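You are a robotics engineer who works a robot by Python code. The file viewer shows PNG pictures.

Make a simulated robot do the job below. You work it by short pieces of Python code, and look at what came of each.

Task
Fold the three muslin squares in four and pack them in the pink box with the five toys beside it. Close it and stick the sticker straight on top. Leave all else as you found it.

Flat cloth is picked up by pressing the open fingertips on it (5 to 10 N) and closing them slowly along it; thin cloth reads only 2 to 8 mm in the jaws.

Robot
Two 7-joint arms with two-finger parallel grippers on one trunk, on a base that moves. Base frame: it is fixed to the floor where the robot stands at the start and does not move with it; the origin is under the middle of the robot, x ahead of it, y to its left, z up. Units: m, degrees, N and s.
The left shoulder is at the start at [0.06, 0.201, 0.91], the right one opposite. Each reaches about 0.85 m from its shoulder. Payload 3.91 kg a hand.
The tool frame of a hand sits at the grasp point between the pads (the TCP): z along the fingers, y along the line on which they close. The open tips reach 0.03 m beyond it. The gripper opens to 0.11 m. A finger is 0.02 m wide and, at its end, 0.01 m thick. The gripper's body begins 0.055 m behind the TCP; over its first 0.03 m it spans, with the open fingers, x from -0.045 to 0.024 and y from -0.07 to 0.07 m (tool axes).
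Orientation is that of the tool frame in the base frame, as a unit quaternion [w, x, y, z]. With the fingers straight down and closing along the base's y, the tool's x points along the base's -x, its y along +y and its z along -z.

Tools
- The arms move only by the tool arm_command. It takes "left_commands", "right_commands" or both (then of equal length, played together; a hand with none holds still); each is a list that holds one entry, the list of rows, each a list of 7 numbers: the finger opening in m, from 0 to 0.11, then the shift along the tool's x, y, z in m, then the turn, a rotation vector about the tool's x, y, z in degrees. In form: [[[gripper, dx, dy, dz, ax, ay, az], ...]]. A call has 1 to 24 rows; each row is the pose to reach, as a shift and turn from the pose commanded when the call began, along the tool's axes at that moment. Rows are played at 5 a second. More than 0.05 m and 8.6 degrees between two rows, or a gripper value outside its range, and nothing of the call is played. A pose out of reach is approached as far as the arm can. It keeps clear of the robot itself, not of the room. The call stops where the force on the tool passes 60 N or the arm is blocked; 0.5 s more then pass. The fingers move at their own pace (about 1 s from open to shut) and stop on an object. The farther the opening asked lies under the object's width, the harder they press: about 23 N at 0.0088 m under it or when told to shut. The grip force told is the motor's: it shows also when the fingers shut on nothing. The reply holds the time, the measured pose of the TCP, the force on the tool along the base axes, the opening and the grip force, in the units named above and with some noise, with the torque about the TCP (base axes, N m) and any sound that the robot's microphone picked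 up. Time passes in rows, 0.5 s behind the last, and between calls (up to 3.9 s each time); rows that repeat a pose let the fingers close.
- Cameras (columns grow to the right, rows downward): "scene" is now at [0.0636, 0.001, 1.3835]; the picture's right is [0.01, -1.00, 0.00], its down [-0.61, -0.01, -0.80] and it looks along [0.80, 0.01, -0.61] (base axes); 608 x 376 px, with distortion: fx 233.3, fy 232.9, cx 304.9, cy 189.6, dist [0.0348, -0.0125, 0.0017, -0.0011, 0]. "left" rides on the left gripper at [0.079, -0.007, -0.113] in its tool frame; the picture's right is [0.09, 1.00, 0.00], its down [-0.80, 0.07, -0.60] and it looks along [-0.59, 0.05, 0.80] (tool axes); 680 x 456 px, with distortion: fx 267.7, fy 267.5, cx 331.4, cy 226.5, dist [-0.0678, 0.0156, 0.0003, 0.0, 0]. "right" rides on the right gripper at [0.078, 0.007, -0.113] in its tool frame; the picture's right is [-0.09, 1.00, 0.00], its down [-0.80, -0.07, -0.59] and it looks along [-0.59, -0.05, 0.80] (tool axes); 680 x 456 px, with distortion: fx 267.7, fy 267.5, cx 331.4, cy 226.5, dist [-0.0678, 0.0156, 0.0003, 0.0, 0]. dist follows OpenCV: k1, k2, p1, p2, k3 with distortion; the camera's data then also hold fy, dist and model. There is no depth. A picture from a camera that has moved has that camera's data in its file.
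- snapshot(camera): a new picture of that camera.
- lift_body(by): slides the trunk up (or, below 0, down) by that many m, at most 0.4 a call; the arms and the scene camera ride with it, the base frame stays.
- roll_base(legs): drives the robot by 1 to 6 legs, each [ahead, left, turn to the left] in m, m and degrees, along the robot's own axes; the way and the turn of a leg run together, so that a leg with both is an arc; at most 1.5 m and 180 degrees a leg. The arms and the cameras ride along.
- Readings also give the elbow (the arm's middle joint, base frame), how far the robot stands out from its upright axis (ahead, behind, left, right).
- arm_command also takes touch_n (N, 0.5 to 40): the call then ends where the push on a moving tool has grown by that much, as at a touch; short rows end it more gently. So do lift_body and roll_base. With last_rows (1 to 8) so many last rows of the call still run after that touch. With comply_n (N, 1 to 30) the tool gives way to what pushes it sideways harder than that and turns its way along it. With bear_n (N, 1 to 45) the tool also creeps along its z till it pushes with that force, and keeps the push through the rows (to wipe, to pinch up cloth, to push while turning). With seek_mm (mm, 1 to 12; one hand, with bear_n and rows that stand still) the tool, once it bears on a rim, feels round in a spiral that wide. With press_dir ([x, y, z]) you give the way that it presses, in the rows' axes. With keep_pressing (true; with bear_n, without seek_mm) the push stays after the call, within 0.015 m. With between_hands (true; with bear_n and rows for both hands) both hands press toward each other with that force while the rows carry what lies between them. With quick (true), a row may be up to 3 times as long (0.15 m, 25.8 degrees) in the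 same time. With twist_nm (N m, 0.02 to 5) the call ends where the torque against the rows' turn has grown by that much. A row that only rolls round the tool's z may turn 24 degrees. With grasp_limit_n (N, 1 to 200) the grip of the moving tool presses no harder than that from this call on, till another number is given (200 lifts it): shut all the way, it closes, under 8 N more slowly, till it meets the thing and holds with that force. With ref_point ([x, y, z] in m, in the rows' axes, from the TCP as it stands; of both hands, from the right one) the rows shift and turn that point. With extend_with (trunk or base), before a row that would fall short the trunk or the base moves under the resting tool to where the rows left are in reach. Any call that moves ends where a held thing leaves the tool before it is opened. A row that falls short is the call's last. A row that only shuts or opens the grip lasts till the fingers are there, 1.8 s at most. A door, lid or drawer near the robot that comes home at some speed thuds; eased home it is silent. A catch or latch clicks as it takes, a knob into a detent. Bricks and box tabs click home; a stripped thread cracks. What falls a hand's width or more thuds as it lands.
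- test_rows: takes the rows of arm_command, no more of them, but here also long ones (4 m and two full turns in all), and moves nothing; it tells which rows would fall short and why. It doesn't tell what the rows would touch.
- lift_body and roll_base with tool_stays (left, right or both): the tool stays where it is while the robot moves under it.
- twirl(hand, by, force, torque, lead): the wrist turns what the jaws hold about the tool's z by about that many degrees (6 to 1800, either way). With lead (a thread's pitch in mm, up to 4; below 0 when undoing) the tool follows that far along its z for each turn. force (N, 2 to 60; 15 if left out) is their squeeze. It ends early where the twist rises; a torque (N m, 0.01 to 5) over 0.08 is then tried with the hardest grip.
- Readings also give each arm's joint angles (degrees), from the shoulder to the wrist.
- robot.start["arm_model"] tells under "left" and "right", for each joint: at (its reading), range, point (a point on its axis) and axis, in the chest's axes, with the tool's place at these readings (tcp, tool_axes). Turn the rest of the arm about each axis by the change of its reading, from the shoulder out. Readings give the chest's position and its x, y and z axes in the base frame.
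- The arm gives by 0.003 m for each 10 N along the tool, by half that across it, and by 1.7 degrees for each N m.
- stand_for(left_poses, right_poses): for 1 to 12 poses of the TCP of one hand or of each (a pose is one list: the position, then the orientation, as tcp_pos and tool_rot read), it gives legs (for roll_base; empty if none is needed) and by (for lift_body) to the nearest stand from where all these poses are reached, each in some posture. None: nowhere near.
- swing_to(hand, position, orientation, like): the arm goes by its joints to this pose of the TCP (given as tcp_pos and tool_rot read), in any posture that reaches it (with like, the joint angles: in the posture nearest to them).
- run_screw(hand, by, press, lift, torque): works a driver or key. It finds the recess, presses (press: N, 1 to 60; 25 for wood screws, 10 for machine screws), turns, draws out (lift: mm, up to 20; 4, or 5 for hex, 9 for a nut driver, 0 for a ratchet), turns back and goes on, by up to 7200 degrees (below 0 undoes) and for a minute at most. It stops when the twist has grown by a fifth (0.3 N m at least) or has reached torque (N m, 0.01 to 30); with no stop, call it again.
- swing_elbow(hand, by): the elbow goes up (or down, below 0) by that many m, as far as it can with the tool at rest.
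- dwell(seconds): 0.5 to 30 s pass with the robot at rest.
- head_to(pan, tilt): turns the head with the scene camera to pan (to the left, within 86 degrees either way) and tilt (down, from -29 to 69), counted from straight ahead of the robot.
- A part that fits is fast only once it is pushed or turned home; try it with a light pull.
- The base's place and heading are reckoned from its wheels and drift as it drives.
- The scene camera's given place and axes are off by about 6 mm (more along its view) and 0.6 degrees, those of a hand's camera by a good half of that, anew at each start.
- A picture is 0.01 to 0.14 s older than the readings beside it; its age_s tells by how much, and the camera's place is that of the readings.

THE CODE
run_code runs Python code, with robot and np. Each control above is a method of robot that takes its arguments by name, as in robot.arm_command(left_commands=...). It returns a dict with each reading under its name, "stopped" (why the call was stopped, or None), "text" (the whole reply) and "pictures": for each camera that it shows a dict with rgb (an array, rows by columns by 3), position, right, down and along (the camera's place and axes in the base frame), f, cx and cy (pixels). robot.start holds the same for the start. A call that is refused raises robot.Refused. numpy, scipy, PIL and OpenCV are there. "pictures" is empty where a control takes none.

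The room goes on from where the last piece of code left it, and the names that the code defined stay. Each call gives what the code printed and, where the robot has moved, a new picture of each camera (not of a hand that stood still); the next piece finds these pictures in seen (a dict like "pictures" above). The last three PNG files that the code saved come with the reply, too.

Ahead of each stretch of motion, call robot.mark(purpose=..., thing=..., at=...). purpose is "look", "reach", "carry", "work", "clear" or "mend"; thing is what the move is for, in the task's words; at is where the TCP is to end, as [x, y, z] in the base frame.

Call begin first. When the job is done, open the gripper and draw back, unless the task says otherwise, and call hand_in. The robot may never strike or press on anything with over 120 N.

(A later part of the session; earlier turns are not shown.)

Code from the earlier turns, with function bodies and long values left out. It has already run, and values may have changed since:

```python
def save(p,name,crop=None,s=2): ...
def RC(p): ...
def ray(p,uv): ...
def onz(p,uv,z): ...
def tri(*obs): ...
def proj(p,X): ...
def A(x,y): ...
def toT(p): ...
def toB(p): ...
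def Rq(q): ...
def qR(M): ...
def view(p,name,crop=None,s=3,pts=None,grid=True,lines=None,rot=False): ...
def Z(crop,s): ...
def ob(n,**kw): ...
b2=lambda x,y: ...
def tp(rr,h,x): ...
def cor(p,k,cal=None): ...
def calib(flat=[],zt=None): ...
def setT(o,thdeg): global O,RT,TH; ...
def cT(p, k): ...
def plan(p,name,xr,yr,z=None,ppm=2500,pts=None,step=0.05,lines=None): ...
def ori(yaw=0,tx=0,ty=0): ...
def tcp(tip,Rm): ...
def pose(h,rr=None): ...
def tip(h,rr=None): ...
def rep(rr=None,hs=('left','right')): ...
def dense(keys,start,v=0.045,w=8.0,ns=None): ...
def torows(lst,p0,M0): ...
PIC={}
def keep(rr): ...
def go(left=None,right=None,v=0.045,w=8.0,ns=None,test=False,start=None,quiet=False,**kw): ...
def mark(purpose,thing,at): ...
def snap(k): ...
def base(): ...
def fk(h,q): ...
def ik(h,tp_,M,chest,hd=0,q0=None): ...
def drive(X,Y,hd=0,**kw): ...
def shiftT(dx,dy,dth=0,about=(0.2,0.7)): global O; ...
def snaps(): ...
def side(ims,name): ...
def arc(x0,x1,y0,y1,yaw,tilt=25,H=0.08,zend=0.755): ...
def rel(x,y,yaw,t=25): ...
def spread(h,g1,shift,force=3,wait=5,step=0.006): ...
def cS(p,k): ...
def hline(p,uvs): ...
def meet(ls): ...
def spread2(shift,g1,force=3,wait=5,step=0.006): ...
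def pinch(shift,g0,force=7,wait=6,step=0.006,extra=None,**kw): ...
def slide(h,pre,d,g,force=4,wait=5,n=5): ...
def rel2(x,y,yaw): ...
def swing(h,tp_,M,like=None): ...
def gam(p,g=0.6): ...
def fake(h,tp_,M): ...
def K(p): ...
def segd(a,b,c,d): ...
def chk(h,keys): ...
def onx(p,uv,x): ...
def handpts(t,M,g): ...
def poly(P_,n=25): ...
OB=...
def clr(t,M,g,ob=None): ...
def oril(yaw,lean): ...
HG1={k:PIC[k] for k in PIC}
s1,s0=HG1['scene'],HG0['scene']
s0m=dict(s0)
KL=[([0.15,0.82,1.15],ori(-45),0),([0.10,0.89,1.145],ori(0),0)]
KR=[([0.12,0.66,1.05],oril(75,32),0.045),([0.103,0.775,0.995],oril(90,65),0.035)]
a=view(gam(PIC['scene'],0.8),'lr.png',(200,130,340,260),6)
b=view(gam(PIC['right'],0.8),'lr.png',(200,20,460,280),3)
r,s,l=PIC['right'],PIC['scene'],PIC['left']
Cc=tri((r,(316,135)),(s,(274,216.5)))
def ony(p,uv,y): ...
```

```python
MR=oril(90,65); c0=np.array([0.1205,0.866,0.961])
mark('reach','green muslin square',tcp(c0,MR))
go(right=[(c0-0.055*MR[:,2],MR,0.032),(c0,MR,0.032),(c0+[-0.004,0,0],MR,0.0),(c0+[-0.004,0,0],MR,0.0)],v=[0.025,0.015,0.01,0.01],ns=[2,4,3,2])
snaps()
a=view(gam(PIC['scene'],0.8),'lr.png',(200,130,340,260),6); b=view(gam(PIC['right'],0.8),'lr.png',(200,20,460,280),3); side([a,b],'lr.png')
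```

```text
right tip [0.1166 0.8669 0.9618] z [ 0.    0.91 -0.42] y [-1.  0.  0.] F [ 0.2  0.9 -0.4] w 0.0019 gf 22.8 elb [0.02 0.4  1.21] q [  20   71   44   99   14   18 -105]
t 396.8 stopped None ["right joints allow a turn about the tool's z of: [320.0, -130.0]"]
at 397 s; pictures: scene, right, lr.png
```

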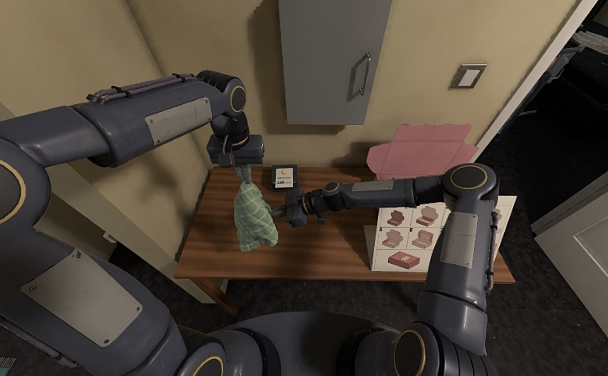

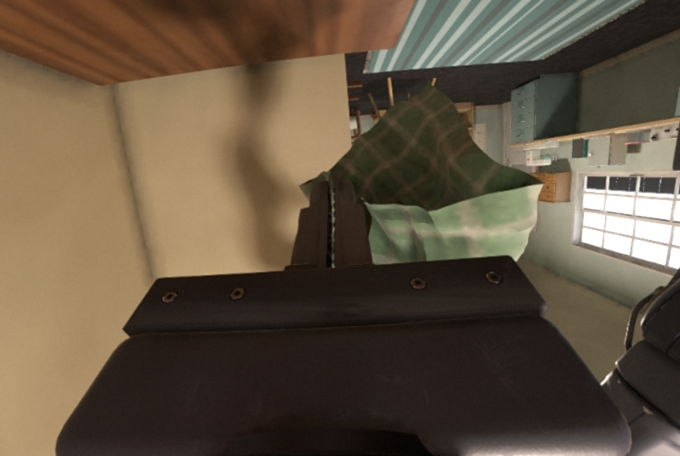

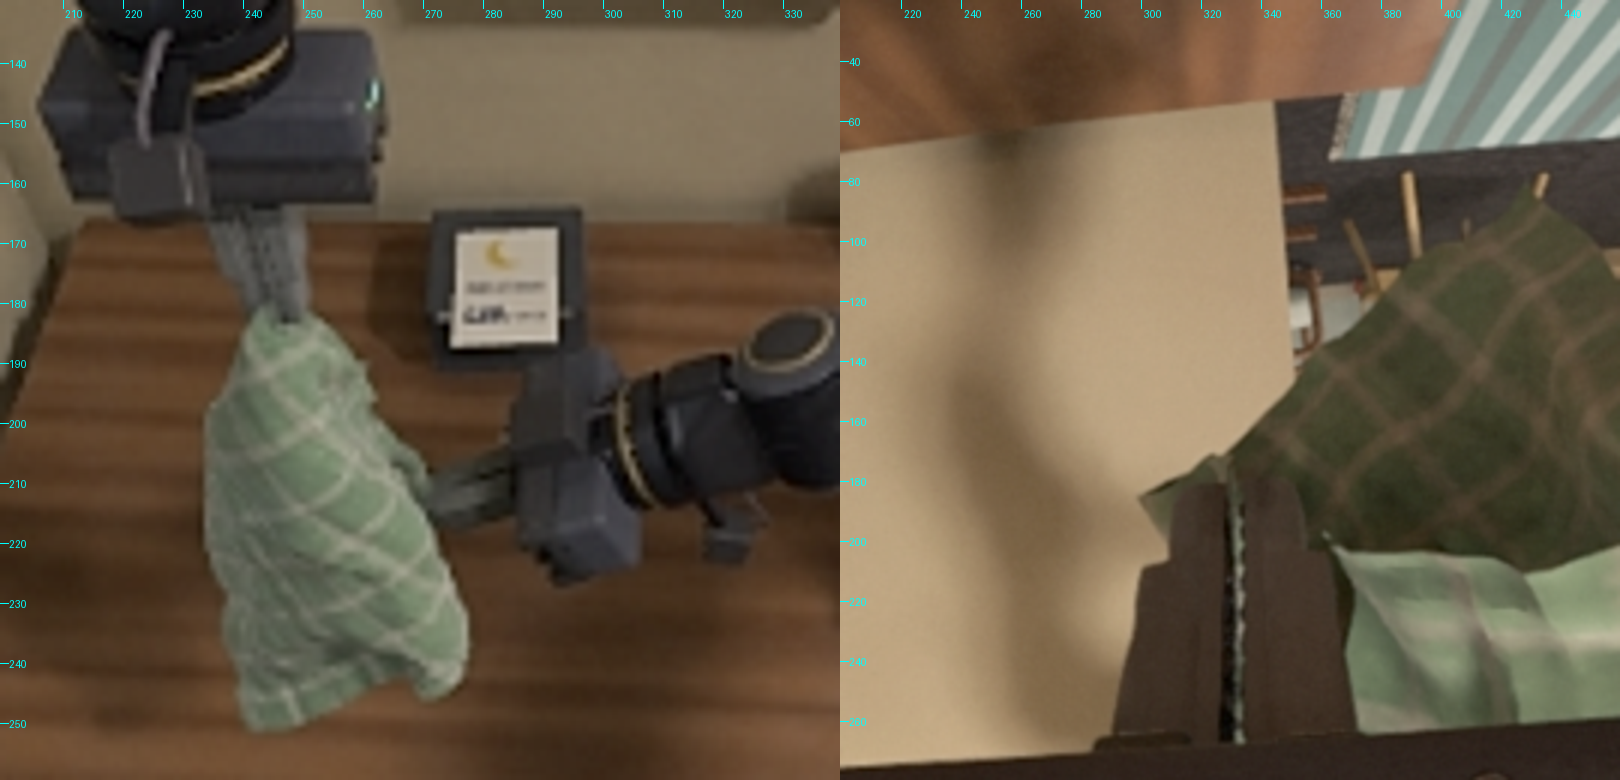

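```python
KR=[([0.115,0.83,1.0],oril(90,50),0),([0.11,0.77,1.08],oril(90,28),0),([0.10,0.75,1.15],oril(90,15),0),([0.10,0.745,1.16],oril(90,15),0),([0.10,0.745,1.16],oril(90,15),0)]
KL=[([0.10,0.935,1.125],ori(-28),0),([0.10,0.935,1.08],oril(-62,10),0),([0.10,0.87,1.02],oril(-90,32),0),([0.10,0.868,1.015],oril(-90,38),0.035),([0.10,0.905,0.95],oril(-90,58),0.04)]
chk('right',KR[:3]); chk('left',KL)
mark('mend','green muslin square',[0.10,0.745,1.19])
go(left=KL,right=KR,v=0.035,w=7.5,ns=[0,0,0,3,0])
snaps()
a=view(gam(PIC['scene'],0.8),'lr.png',(220,130,380,290),5); b=view(gam(PIC['left'],0.8),'lr.png',(180,0,480,280),2.85); side([a,b],'lr.png')
```

```text
[0.115 0.83  1.   ] [ -14.   47.    3.  101.   52.   35. -118.] err 0.0 elb [-0.04  0.51  1.38] card-forearm 0.211
[0.11 0.77 1.08] [-24.  32.  -1.  96.  10.  49. -73.] err 0.0 elb [-0.12  0.5   1.44] card-forearm 0.323
[0.1  0.75 1.15] [-31.  28.  -0.  86.  -5.  68. -57.] err 0.0 elb [-0.14  0.51  1.45] card-forearm 0.416
[0.1   0.935 1.125] [-11.  17.  -0.  95. -21.  73. -10.] err 0.0 elb [-0.18  1.03  1.45] card-forearm 0.561
[0.1   0.935 1.08 ] [ -4.  16.  -0. 104. -14.  57. -52.] err 0.0 elb [-0.19  1.04  1.45] card-forearm 0.564
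[0.1  0.87 1.02] [   4.   27.    0.  105.   15.   50. -104.] err 0.0 elb [-0.13  1.05  1.42] card-forearm 0.54
[0.1   0.868 1.015] [   8.   28.    0.  106.   23.   51. -113.] err 0.0 elb [-0.12  1.06  1.41] card-forearm 0.55
[0.1   0.905 0.95 ] [  25.   44.   -0.   99.   39.   62. -142.] err 0.0 elb [-0.07  1.11  1.34] card-forearm 0.611
left tip [0.0996 0.9038 0.9497] z [-0.   -0.85 -0.53] y [ 1. -0. -0.] F [ 0.  -0.2 -0.2] w 0.0406 gf 0.1 elb [-0.11  1.18  1.29] q [  46   48   30  100   16   54 -124]
right tip [0.0992 0.7455 1.1594] z [-0.    0.26 -0.97] y [-1.   -0.01  0.  ] F [ 0.1  0.5 -0.6] w 0.0019 gf 22.8 elb [-0.14  0.49  1.44] q [-25  27   8  86  -8  70 -55]
t 402.3 stopped None ["left joints allow a turn about the tool's z of: [110.0, -330.0]", "right joints allow a turn about the tool's z of: [280.0, -150.0]"]
at 405 s; pictures: scene, right, left, lr.png
```

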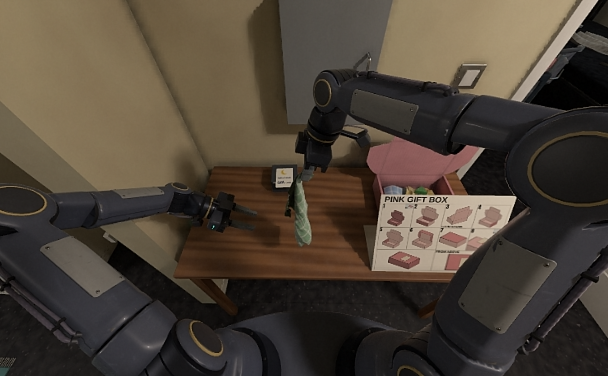

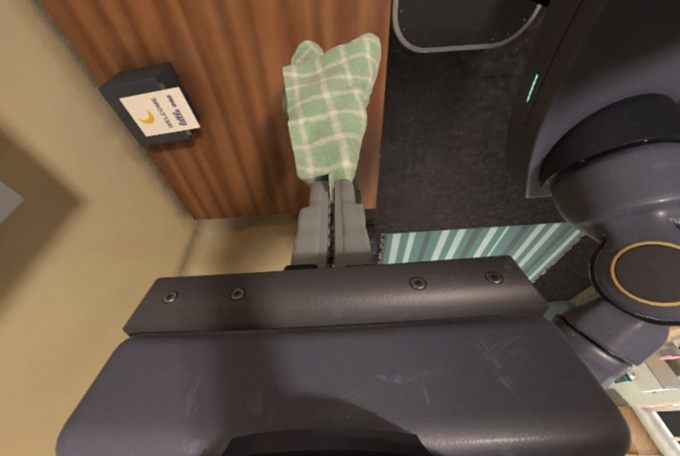

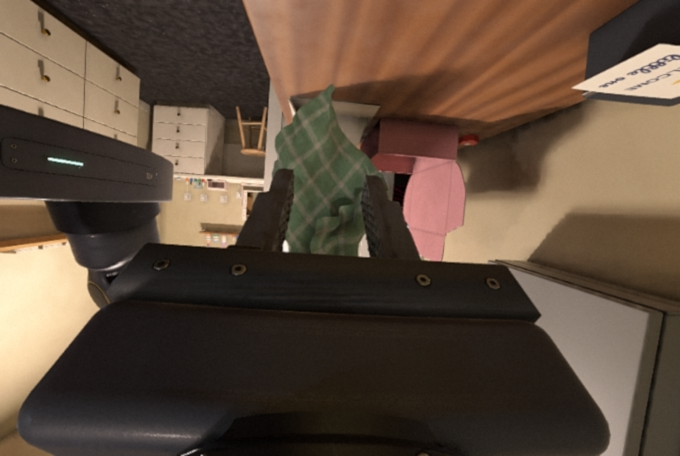

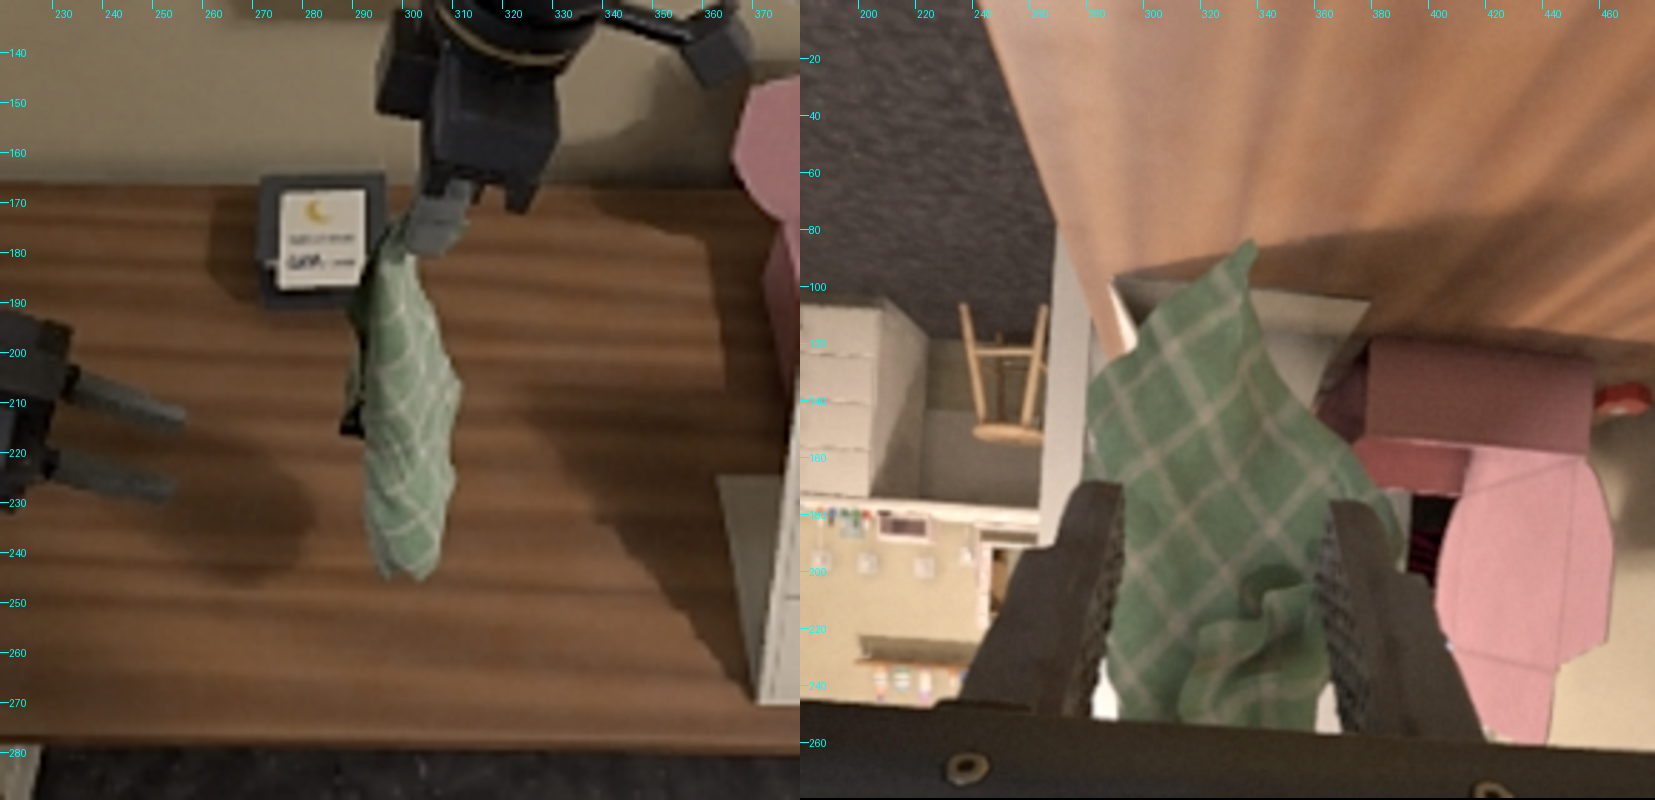

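```python
HG2={k:PIC[k] for k in PIC}
a=view(gam(PIC['left'],0.6),'lr.png',(260,70,410,270),5); b=view(gam(PIC['right'],0.8),'lr.png',(255,10,405,210),5); side([a,b],'lr.png')
view(gam(PIC['scene'],0.55),'s.png',(270,160,330,255),11)
```

```text
at 405 s; pictures: lr.png, s.png
```

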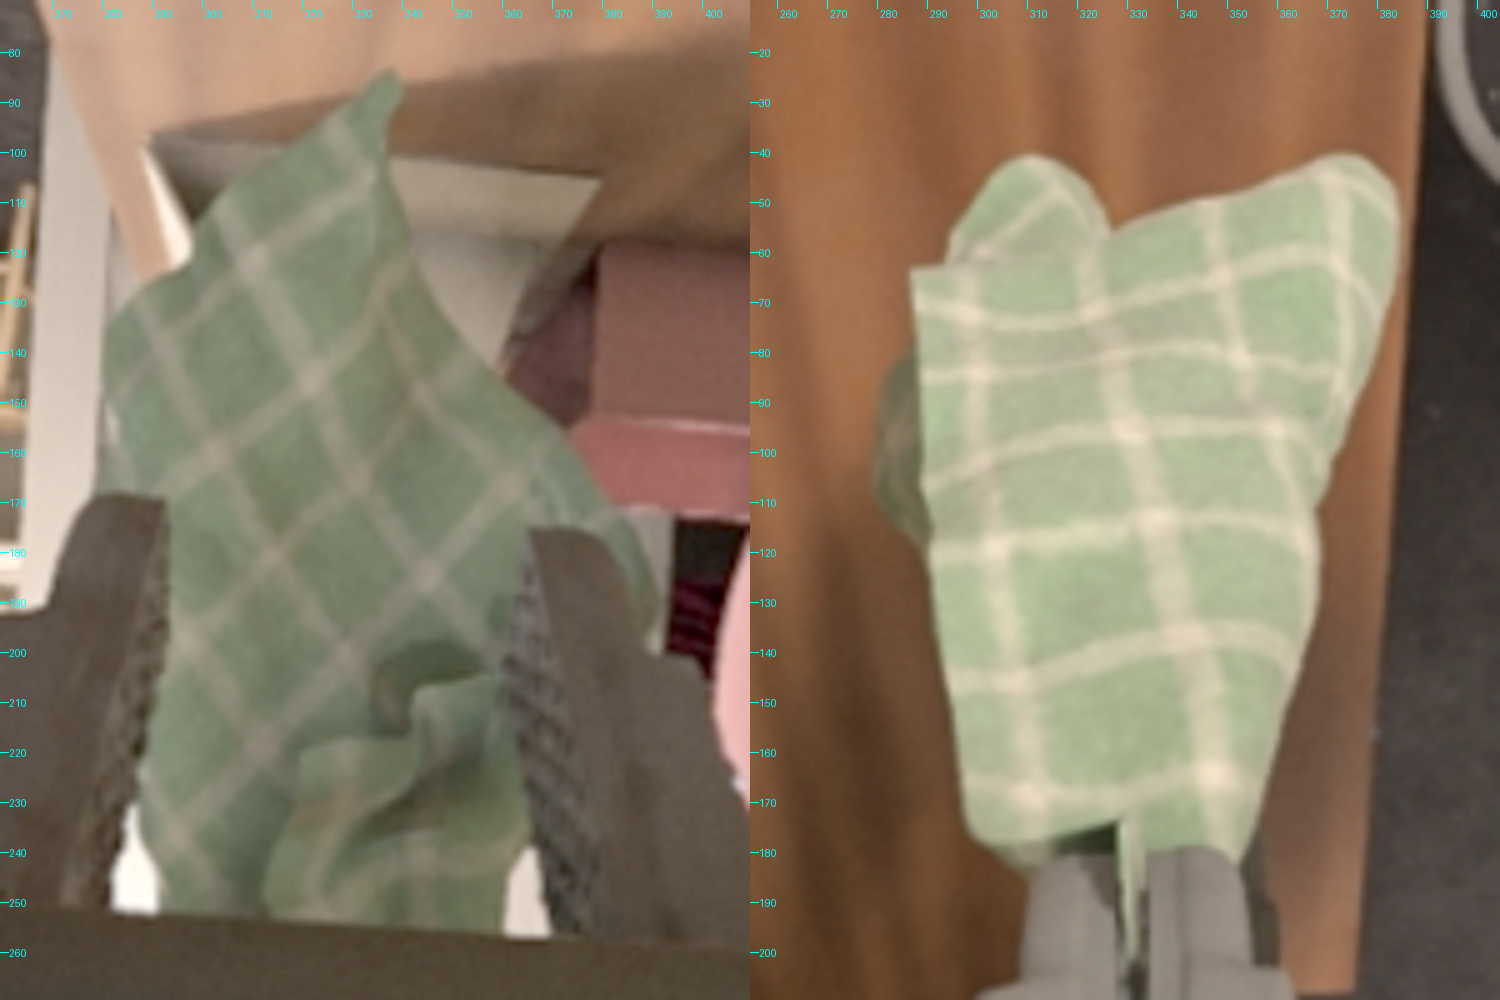

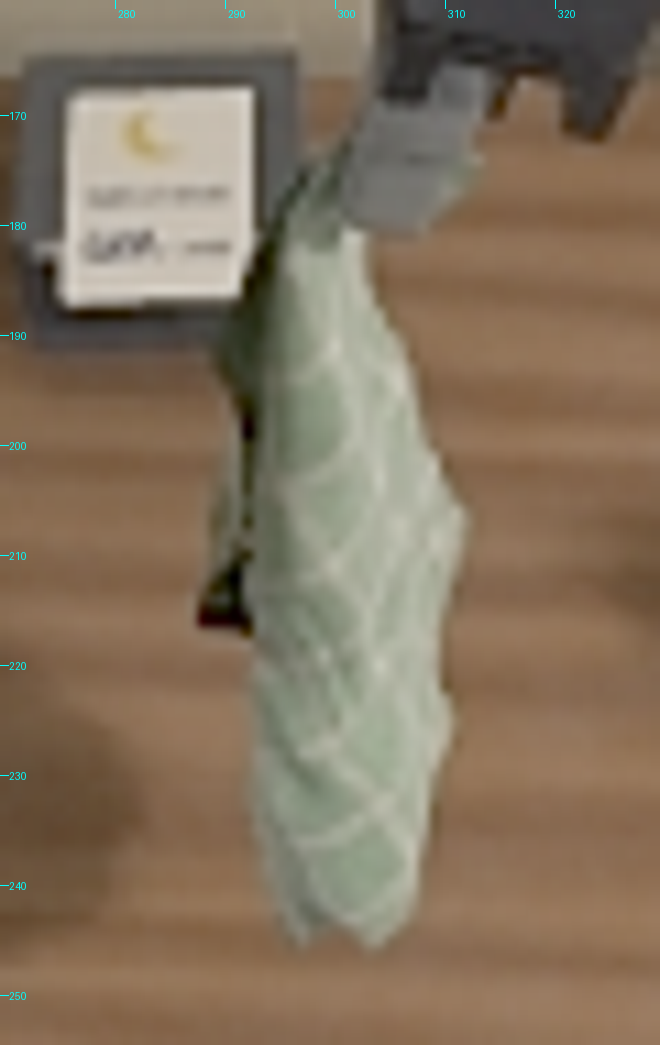

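```python
l,s=PIC['left'],PIC['scene']
print([ (ony(l,uv,y).round(3)) for y in (0.77,0.79) for uv in [(318,219),(343,206),(360,203),(312,245)]], tri((l,(319,219)),(s,(288,216))))
mark('reach','green muslin square',[0.13,0.87,0.98])
go(left=[([0.13,0.865,0.955],oril(-90,60),0.03)],right=[([0.10,0.745,1.165],oril(0,12),0)],w=7.5)
snaps(); HG3={k:PIC[k] for k in PIC}
a=view(gam(PIC['left'],0.6),'lr.png',(240,50,420,270),4.5); b=view(gam(PIC['scene'],0.6),'lr.png',(255,155,345,265),9); side([a,b],'lr.png')
view(gam(PIC['right'],0.8),'r.png',(220,0,460,220),4)
```

```text
[array([0.094, 0.77 , 0.977]), array([0.121, 0.77 , 0.96 ]), array([0.139, 0.77 , 0.956]), array([0.089, 0.77 , 1.006]), array([0.094, 0.79 , 0.976]), array([0.119, 0.79 , 0.96 ]), array([0.136, 0.79 , 0.956]), array([0.09 , 0.79 , 1.003])] (array([0.0975, 0.7958, 0.9769]), [0.003, 0.003])
left tip [0.1306 0.8653 0.9554] z [ 0.01 -0.87 -0.5 ] y [1.   0.01 0.  ] F [ 0.  -0.2 -0.4] w 0.0305 gf 0.0 elb [-0.08  1.17  1.28] q [  41   52   31   96   18   52 -121]
right tip [0.0998 0.7434 1.1658] z [ 0.21 -0.   -0.98] y [ 0.  1. -0.] F [-0.5  0.3 -0.4] w 0.0019 gf 23.2 elb [-0.18  0.54  1.46] q [-51  28 -14  88 -18  68  43]
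t 409.2 stopped None ["left joints allow a turn about the tool's z of: [110.0, -320.0]", "right joints allow a turn about the tool's z of: [190.0, -230.0]"]
at 409 s; pictures: scene, right, left, lr.png, r.png
```

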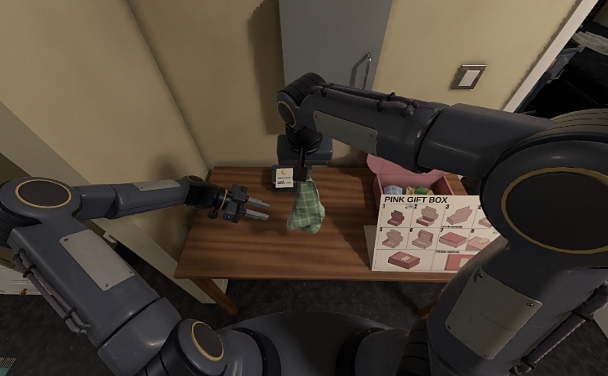

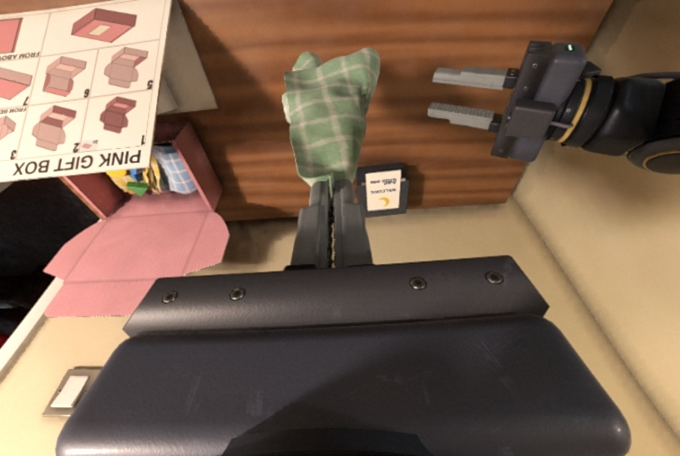

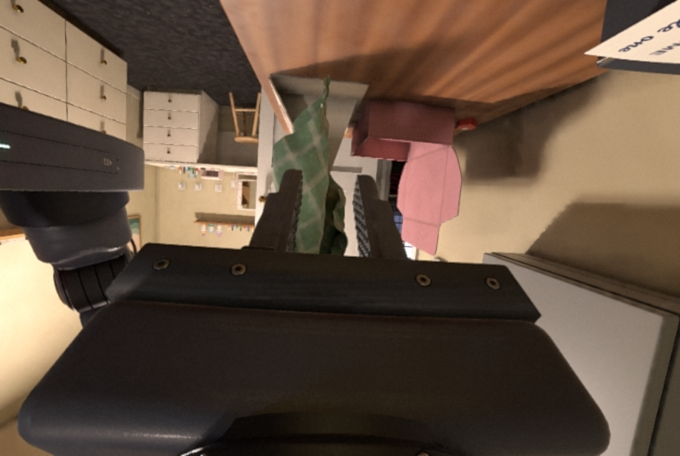

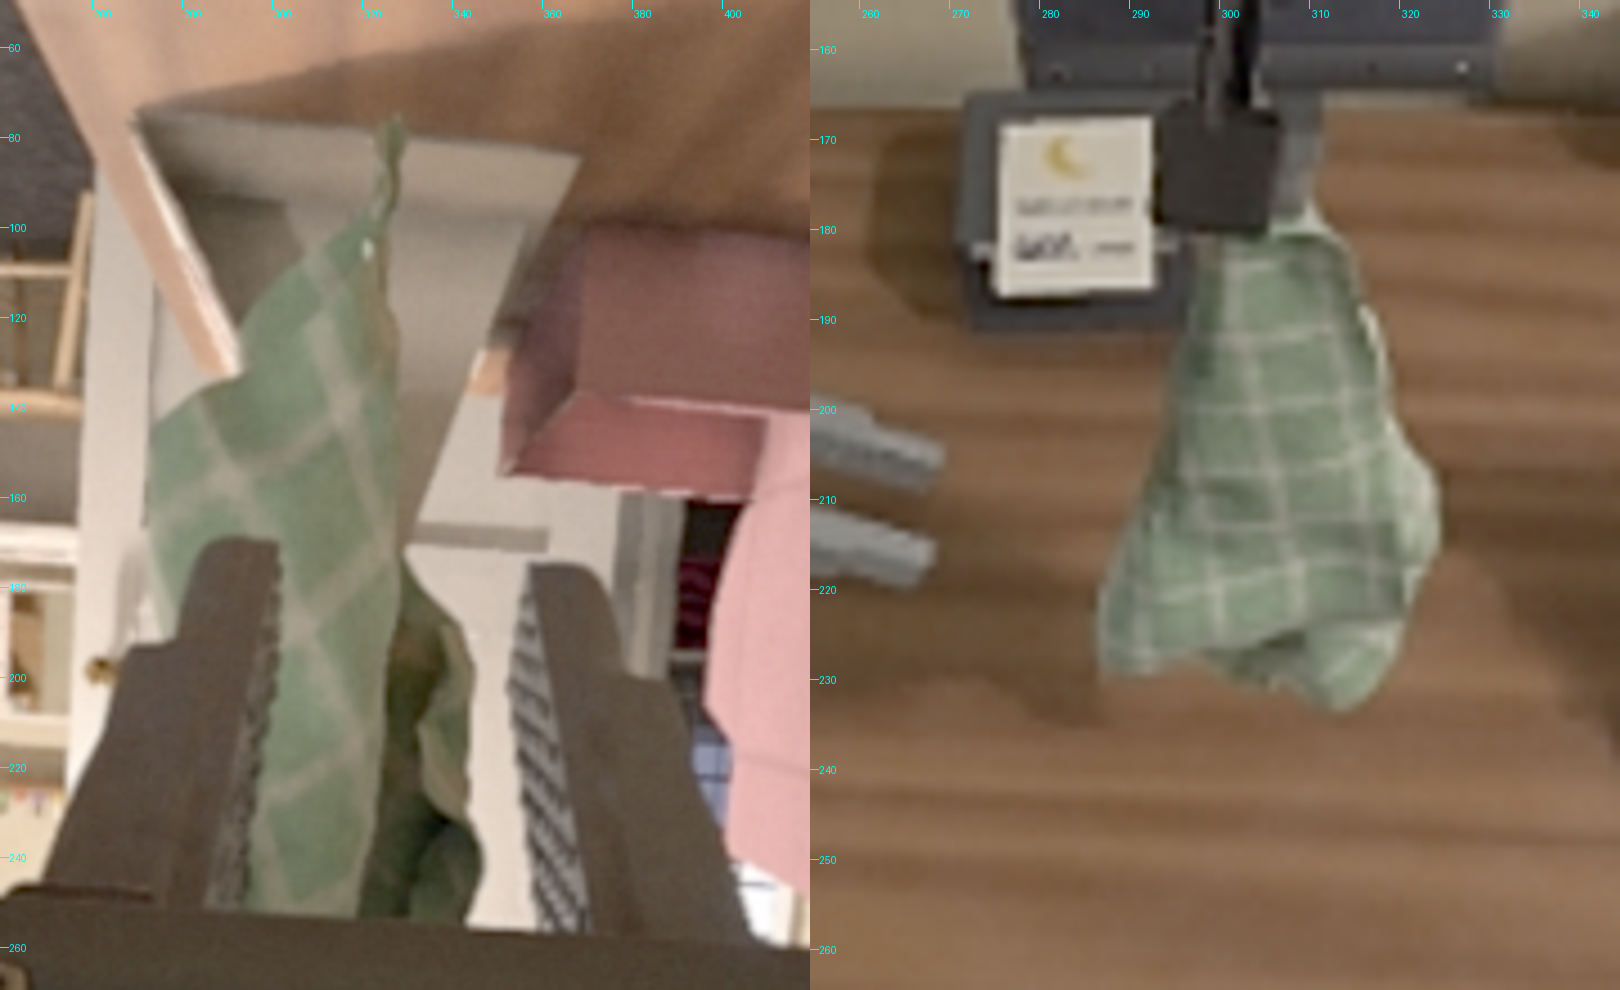

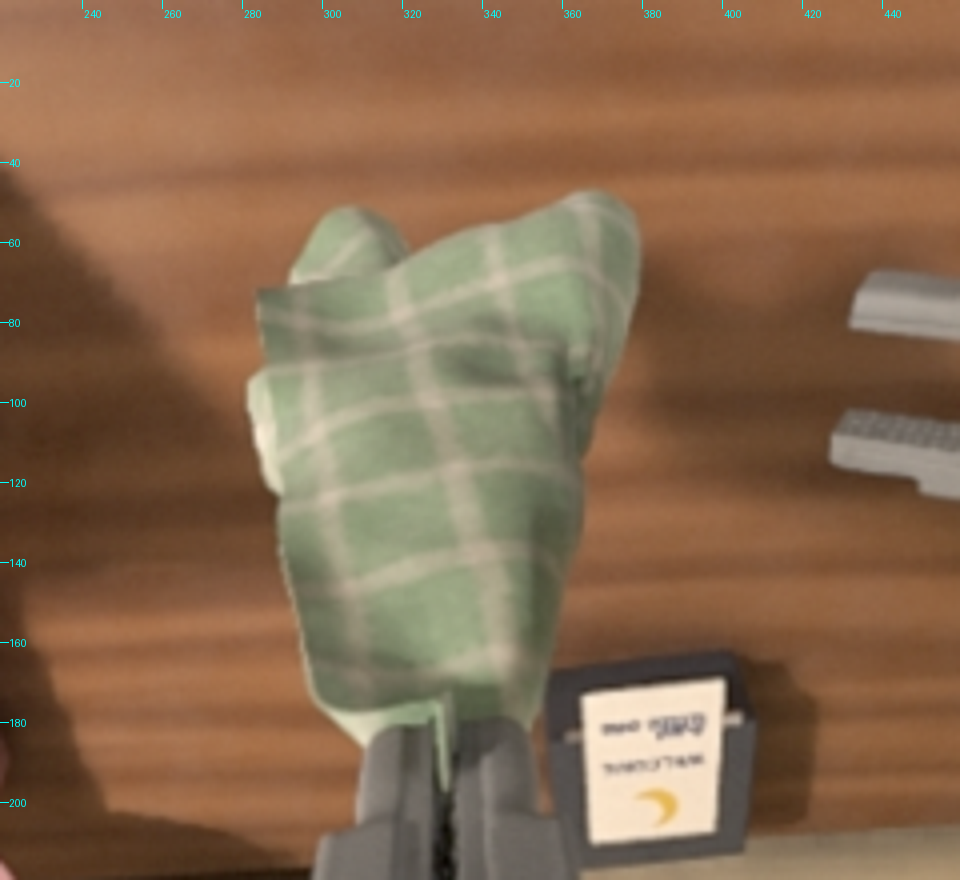

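```python
ML=oril(-90,72); a0=np.array([0.147,0.723,0.991])
mark('reach','green muslin square',tcp(a0,ML))
go(left=[([0.147,0.82,0.995],oril(-90,68),0.03),(a0-0.055*ML[:,2],ML,0.03)],v=[0.03,0.02])
snaps(); HG4={k:PIC[k] for k in PIC}
p=PIC['left']
L_=[proj(p,np.array([a0-ML[:,2]*d+sg*ML[:,1]*0.015+0.01*ML[:,0] for d in (0.055,0.02,0)]+[a0+sg*ML[:,1]*0.015-0.01*ML[:,0]])) for sg in (-1,1)]
a=view(gam(p,0.5),'lr.png',(260,90,400,260),6,lines=L_); b=view(gam(PIC['scene'],0.6),'lr.png',(255,155,345,265),9); side([a,b],'lr.png')
```

```text
left tip [0.147  0.7748 1.0079] z [-0.01 -0.95 -0.31] y [ 1. -0. -0.] F [ 0.2 -0.2 -0.3] w 0.0305 gf 0.1 elb [-0.06  1.16  1.26] q [  37   57   39   96   26   48 -119]
t 410.8 stopped None ["left joints allow a turn about the tool's z of: [120.0, -320.0]"]
at 412 s; pictures: scene, left, lr.png
```

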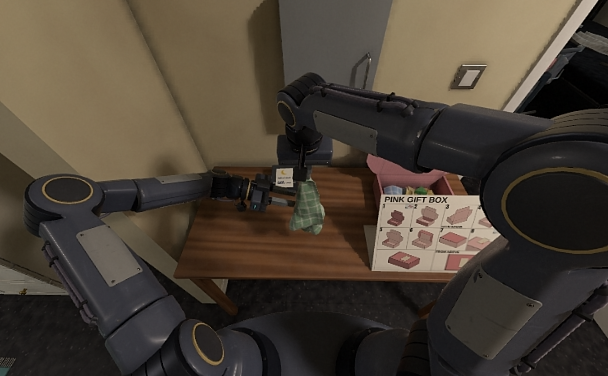

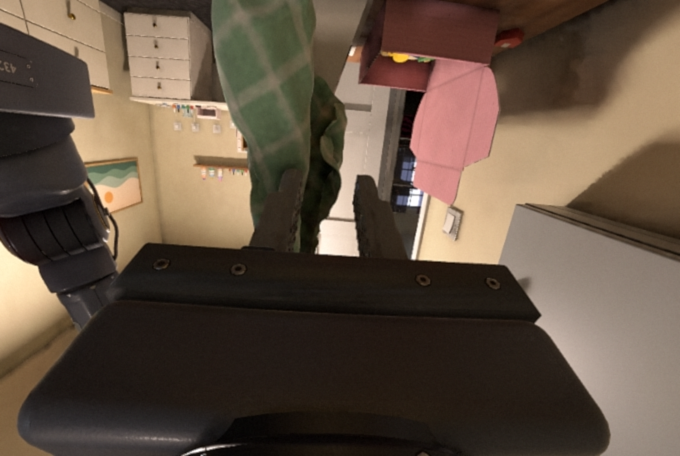

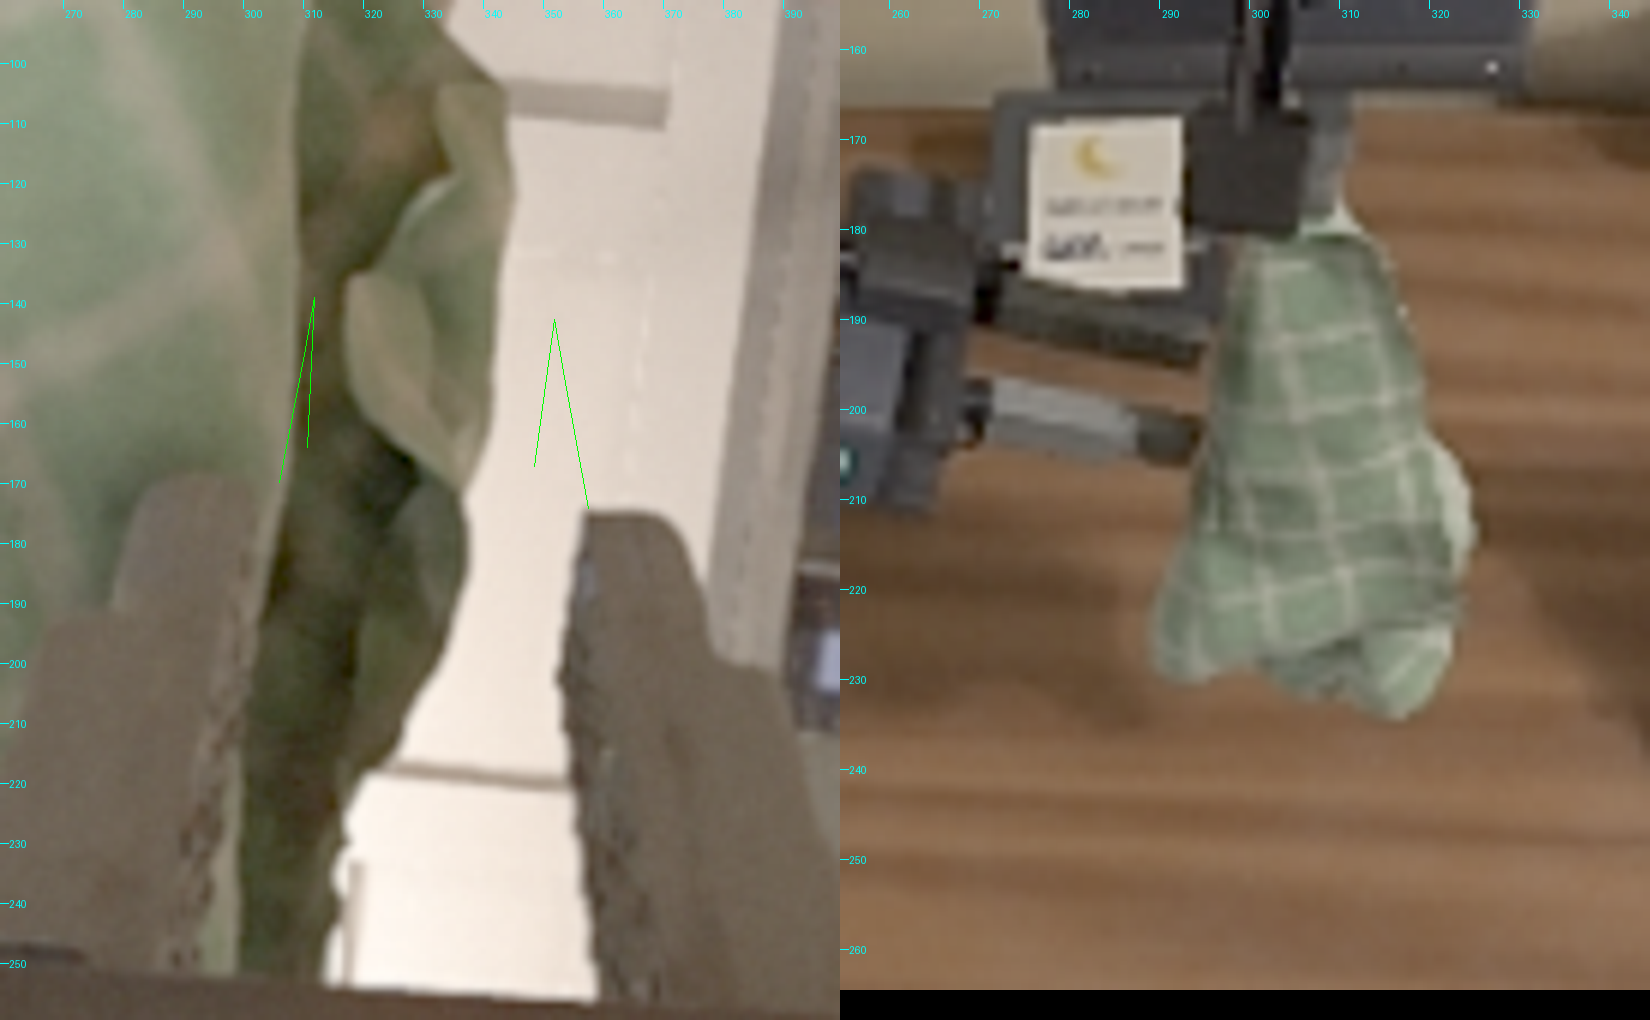

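```python
p3,p4=HG3['left'],HG4['left']
for a_,b_ in (((333,210),(318,136)),((343,232),(336,170)),((338,187),(333,104)),((332,215),(317,147))): print(tri((p3,a_),(p4,b_)))
print([ony(p4,uv,y).round(3) for y in (0.73,0.745) for uv in [(318,136),(336,170),(323,185),(309,135)]])
print(tip('right'),HG3['scene']['position'],HG4['scene']['position'])
```

```text
(array([0.1385, 0.7606, 0.977 ]), [0.0025, 0.0025])
(array([0.1506, 0.765 , 0.9972]), [0.0015, 0.0015])
(array([0.1475, 0.6869, 0.9504]), [0.0014, 0.0014])
(array([0.1382, 0.7567, 0.9831]), [0.0031, 0.0031])
[array([0.136, 0.73 , 0.979]), array([0.152, 0.73 , 1.002]), array([0.143, 0.73 , 1.015]), array([0.13 , 0.73 , 0.979]), array([0.137, 0.745, 0.979]), array([0.151, 0.745, 1.001]), array([0.143, 0.745, 1.012]), array([0.131, 0.745, 0.979])]
[0.0998 0.7433 1.1658] [-0.2931  0.7394  1.5932] [-0.293   0.7391  1.5932]
at 412 s; pictures: none, as the robot has not moved
```

```python
a1=np.array([0.146,0.724,0.987])
go(left=[(a0-0.018*ML[:,2]+[-0.001,0,0],ML,0.03),(a1,ML,0.03),(a1+[-0.003,0,0],ML,0.0),(a1+[-0.003,0,0],ML,0.0)],v=[0.012,0.01,0.01,0.01],ns=[3,2,3,2])
snaps(); p=PIC['left']
a=view(gam(p,0.5),'lr.png',(260,90,400,260),6); b=view(gam(PIC['scene'],0.6),'lr.png',(255,155,345,265),9); side([a,b],'lr.png')
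```

```text
left tip [0.1428 0.7248 0.9866] z [ 0.   -0.95 -0.31] y [ 1.  0. -0.] F [ 0.  -0.4 -0.3] w 0.0019 gf 2.3 elb [-0.03  1.14  1.23] q [  33   63   40   97   26   40 -121]
t 420.2 stopped None ["left joints allow a turn about the tool's z of: [120.0, -320.0]"]
at 420 s; pictures: scene, left, lr.png
```

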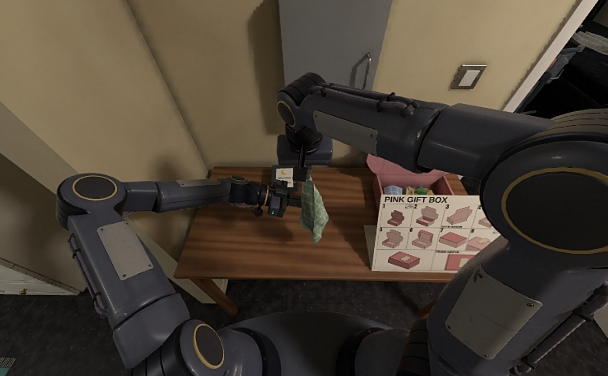

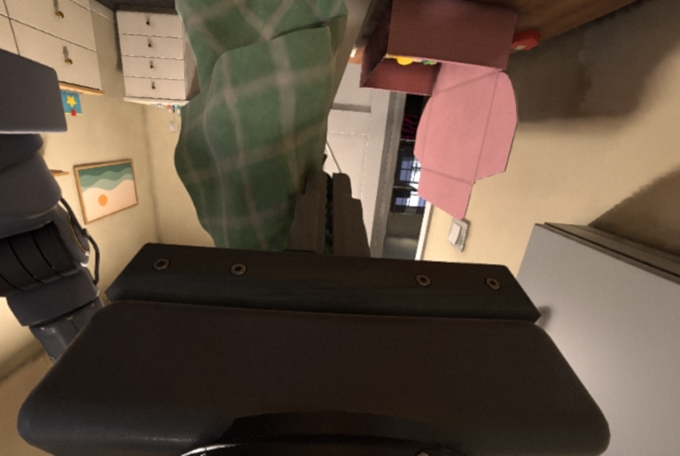

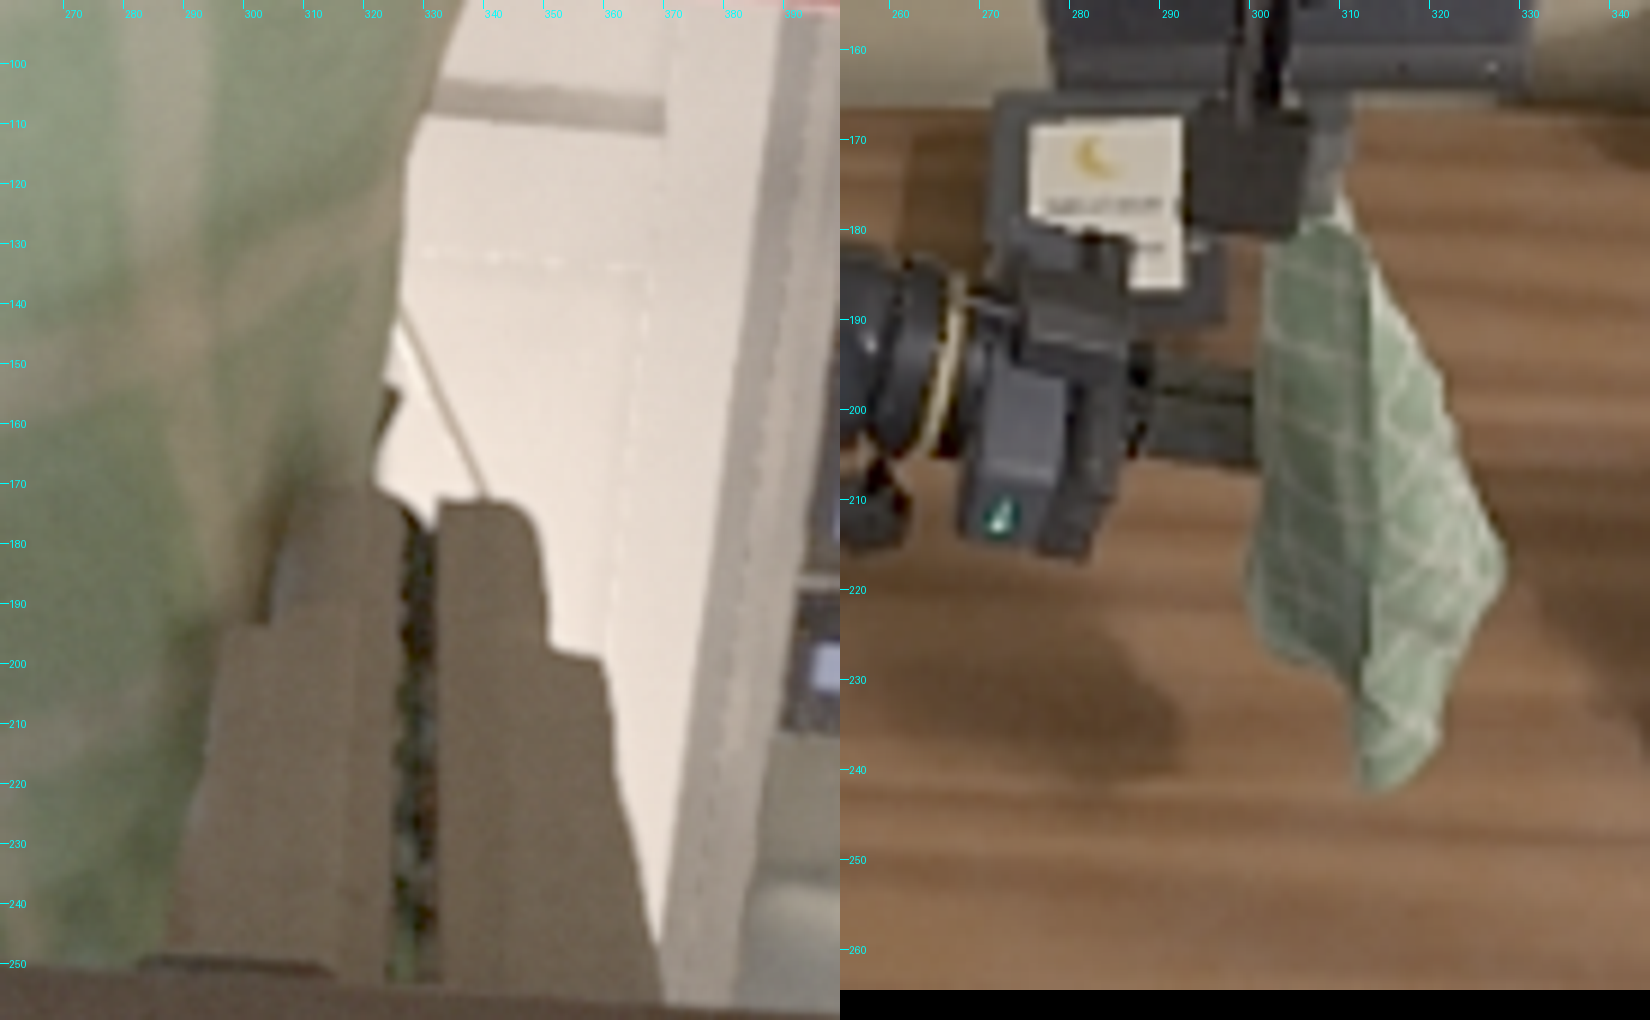

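```python
KL=[([0.135,0.78,1.02],oril(-90,58),0),([0.11,0.85,1.07],oril(-90,35),0),([0.07,0.895,1.08],oril(-90,18),0)]
KR=[([0.10,0.725,1.15],oril(28,10),0),([0.09,0.71,1.11],oril(62,5),0),([0.07,0.705,1.08],oril(90,0),0)]
mark('work','green muslin square',[0.07,0.895,1.11])
go(left=KL,right=KR,v=0.025,w=7.5)
snaps()
view(gam(PIC['scene'],0.7),'s.png',(220,130,380,290),6)
a=view(gam(PIC['left'],0.7),'lr.png',(200,20,460,280),3); b=view(gam(PIC['right'],0.7),'lr.png',(200,20,460,280),3); side([a,b],'lr.png')
```

```text
left tip [0.0696 0.8946 1.0798] z [ 0.   -0.31 -0.95] y [1. 0. 0.] F [ 0.2 -0.2  0.1] w 0.0019 gf 2.5 elb [-0.2   1.07  1.44] q [ 12  15  20 107  -8  59 -79]
right tip [0.07   0.7056 1.0798] z [-0.  0. -1.] y [-1.    0.01  0.  ] F [-0.4  0.2 -0.5] w 0.0019 gf 22.8 elb [-0.14  0.51  1.44] q [-29  30   4  98 -21  65 -46]
t 423.3 stopped None ["left joints allow a turn about the tool's z of: [100.0, -320.0]", "right joints allow a turn about the tool's z of: [290.0, -160.0]"]
at 425 s; pictures: scene, right, left, s.png, lr.png
```

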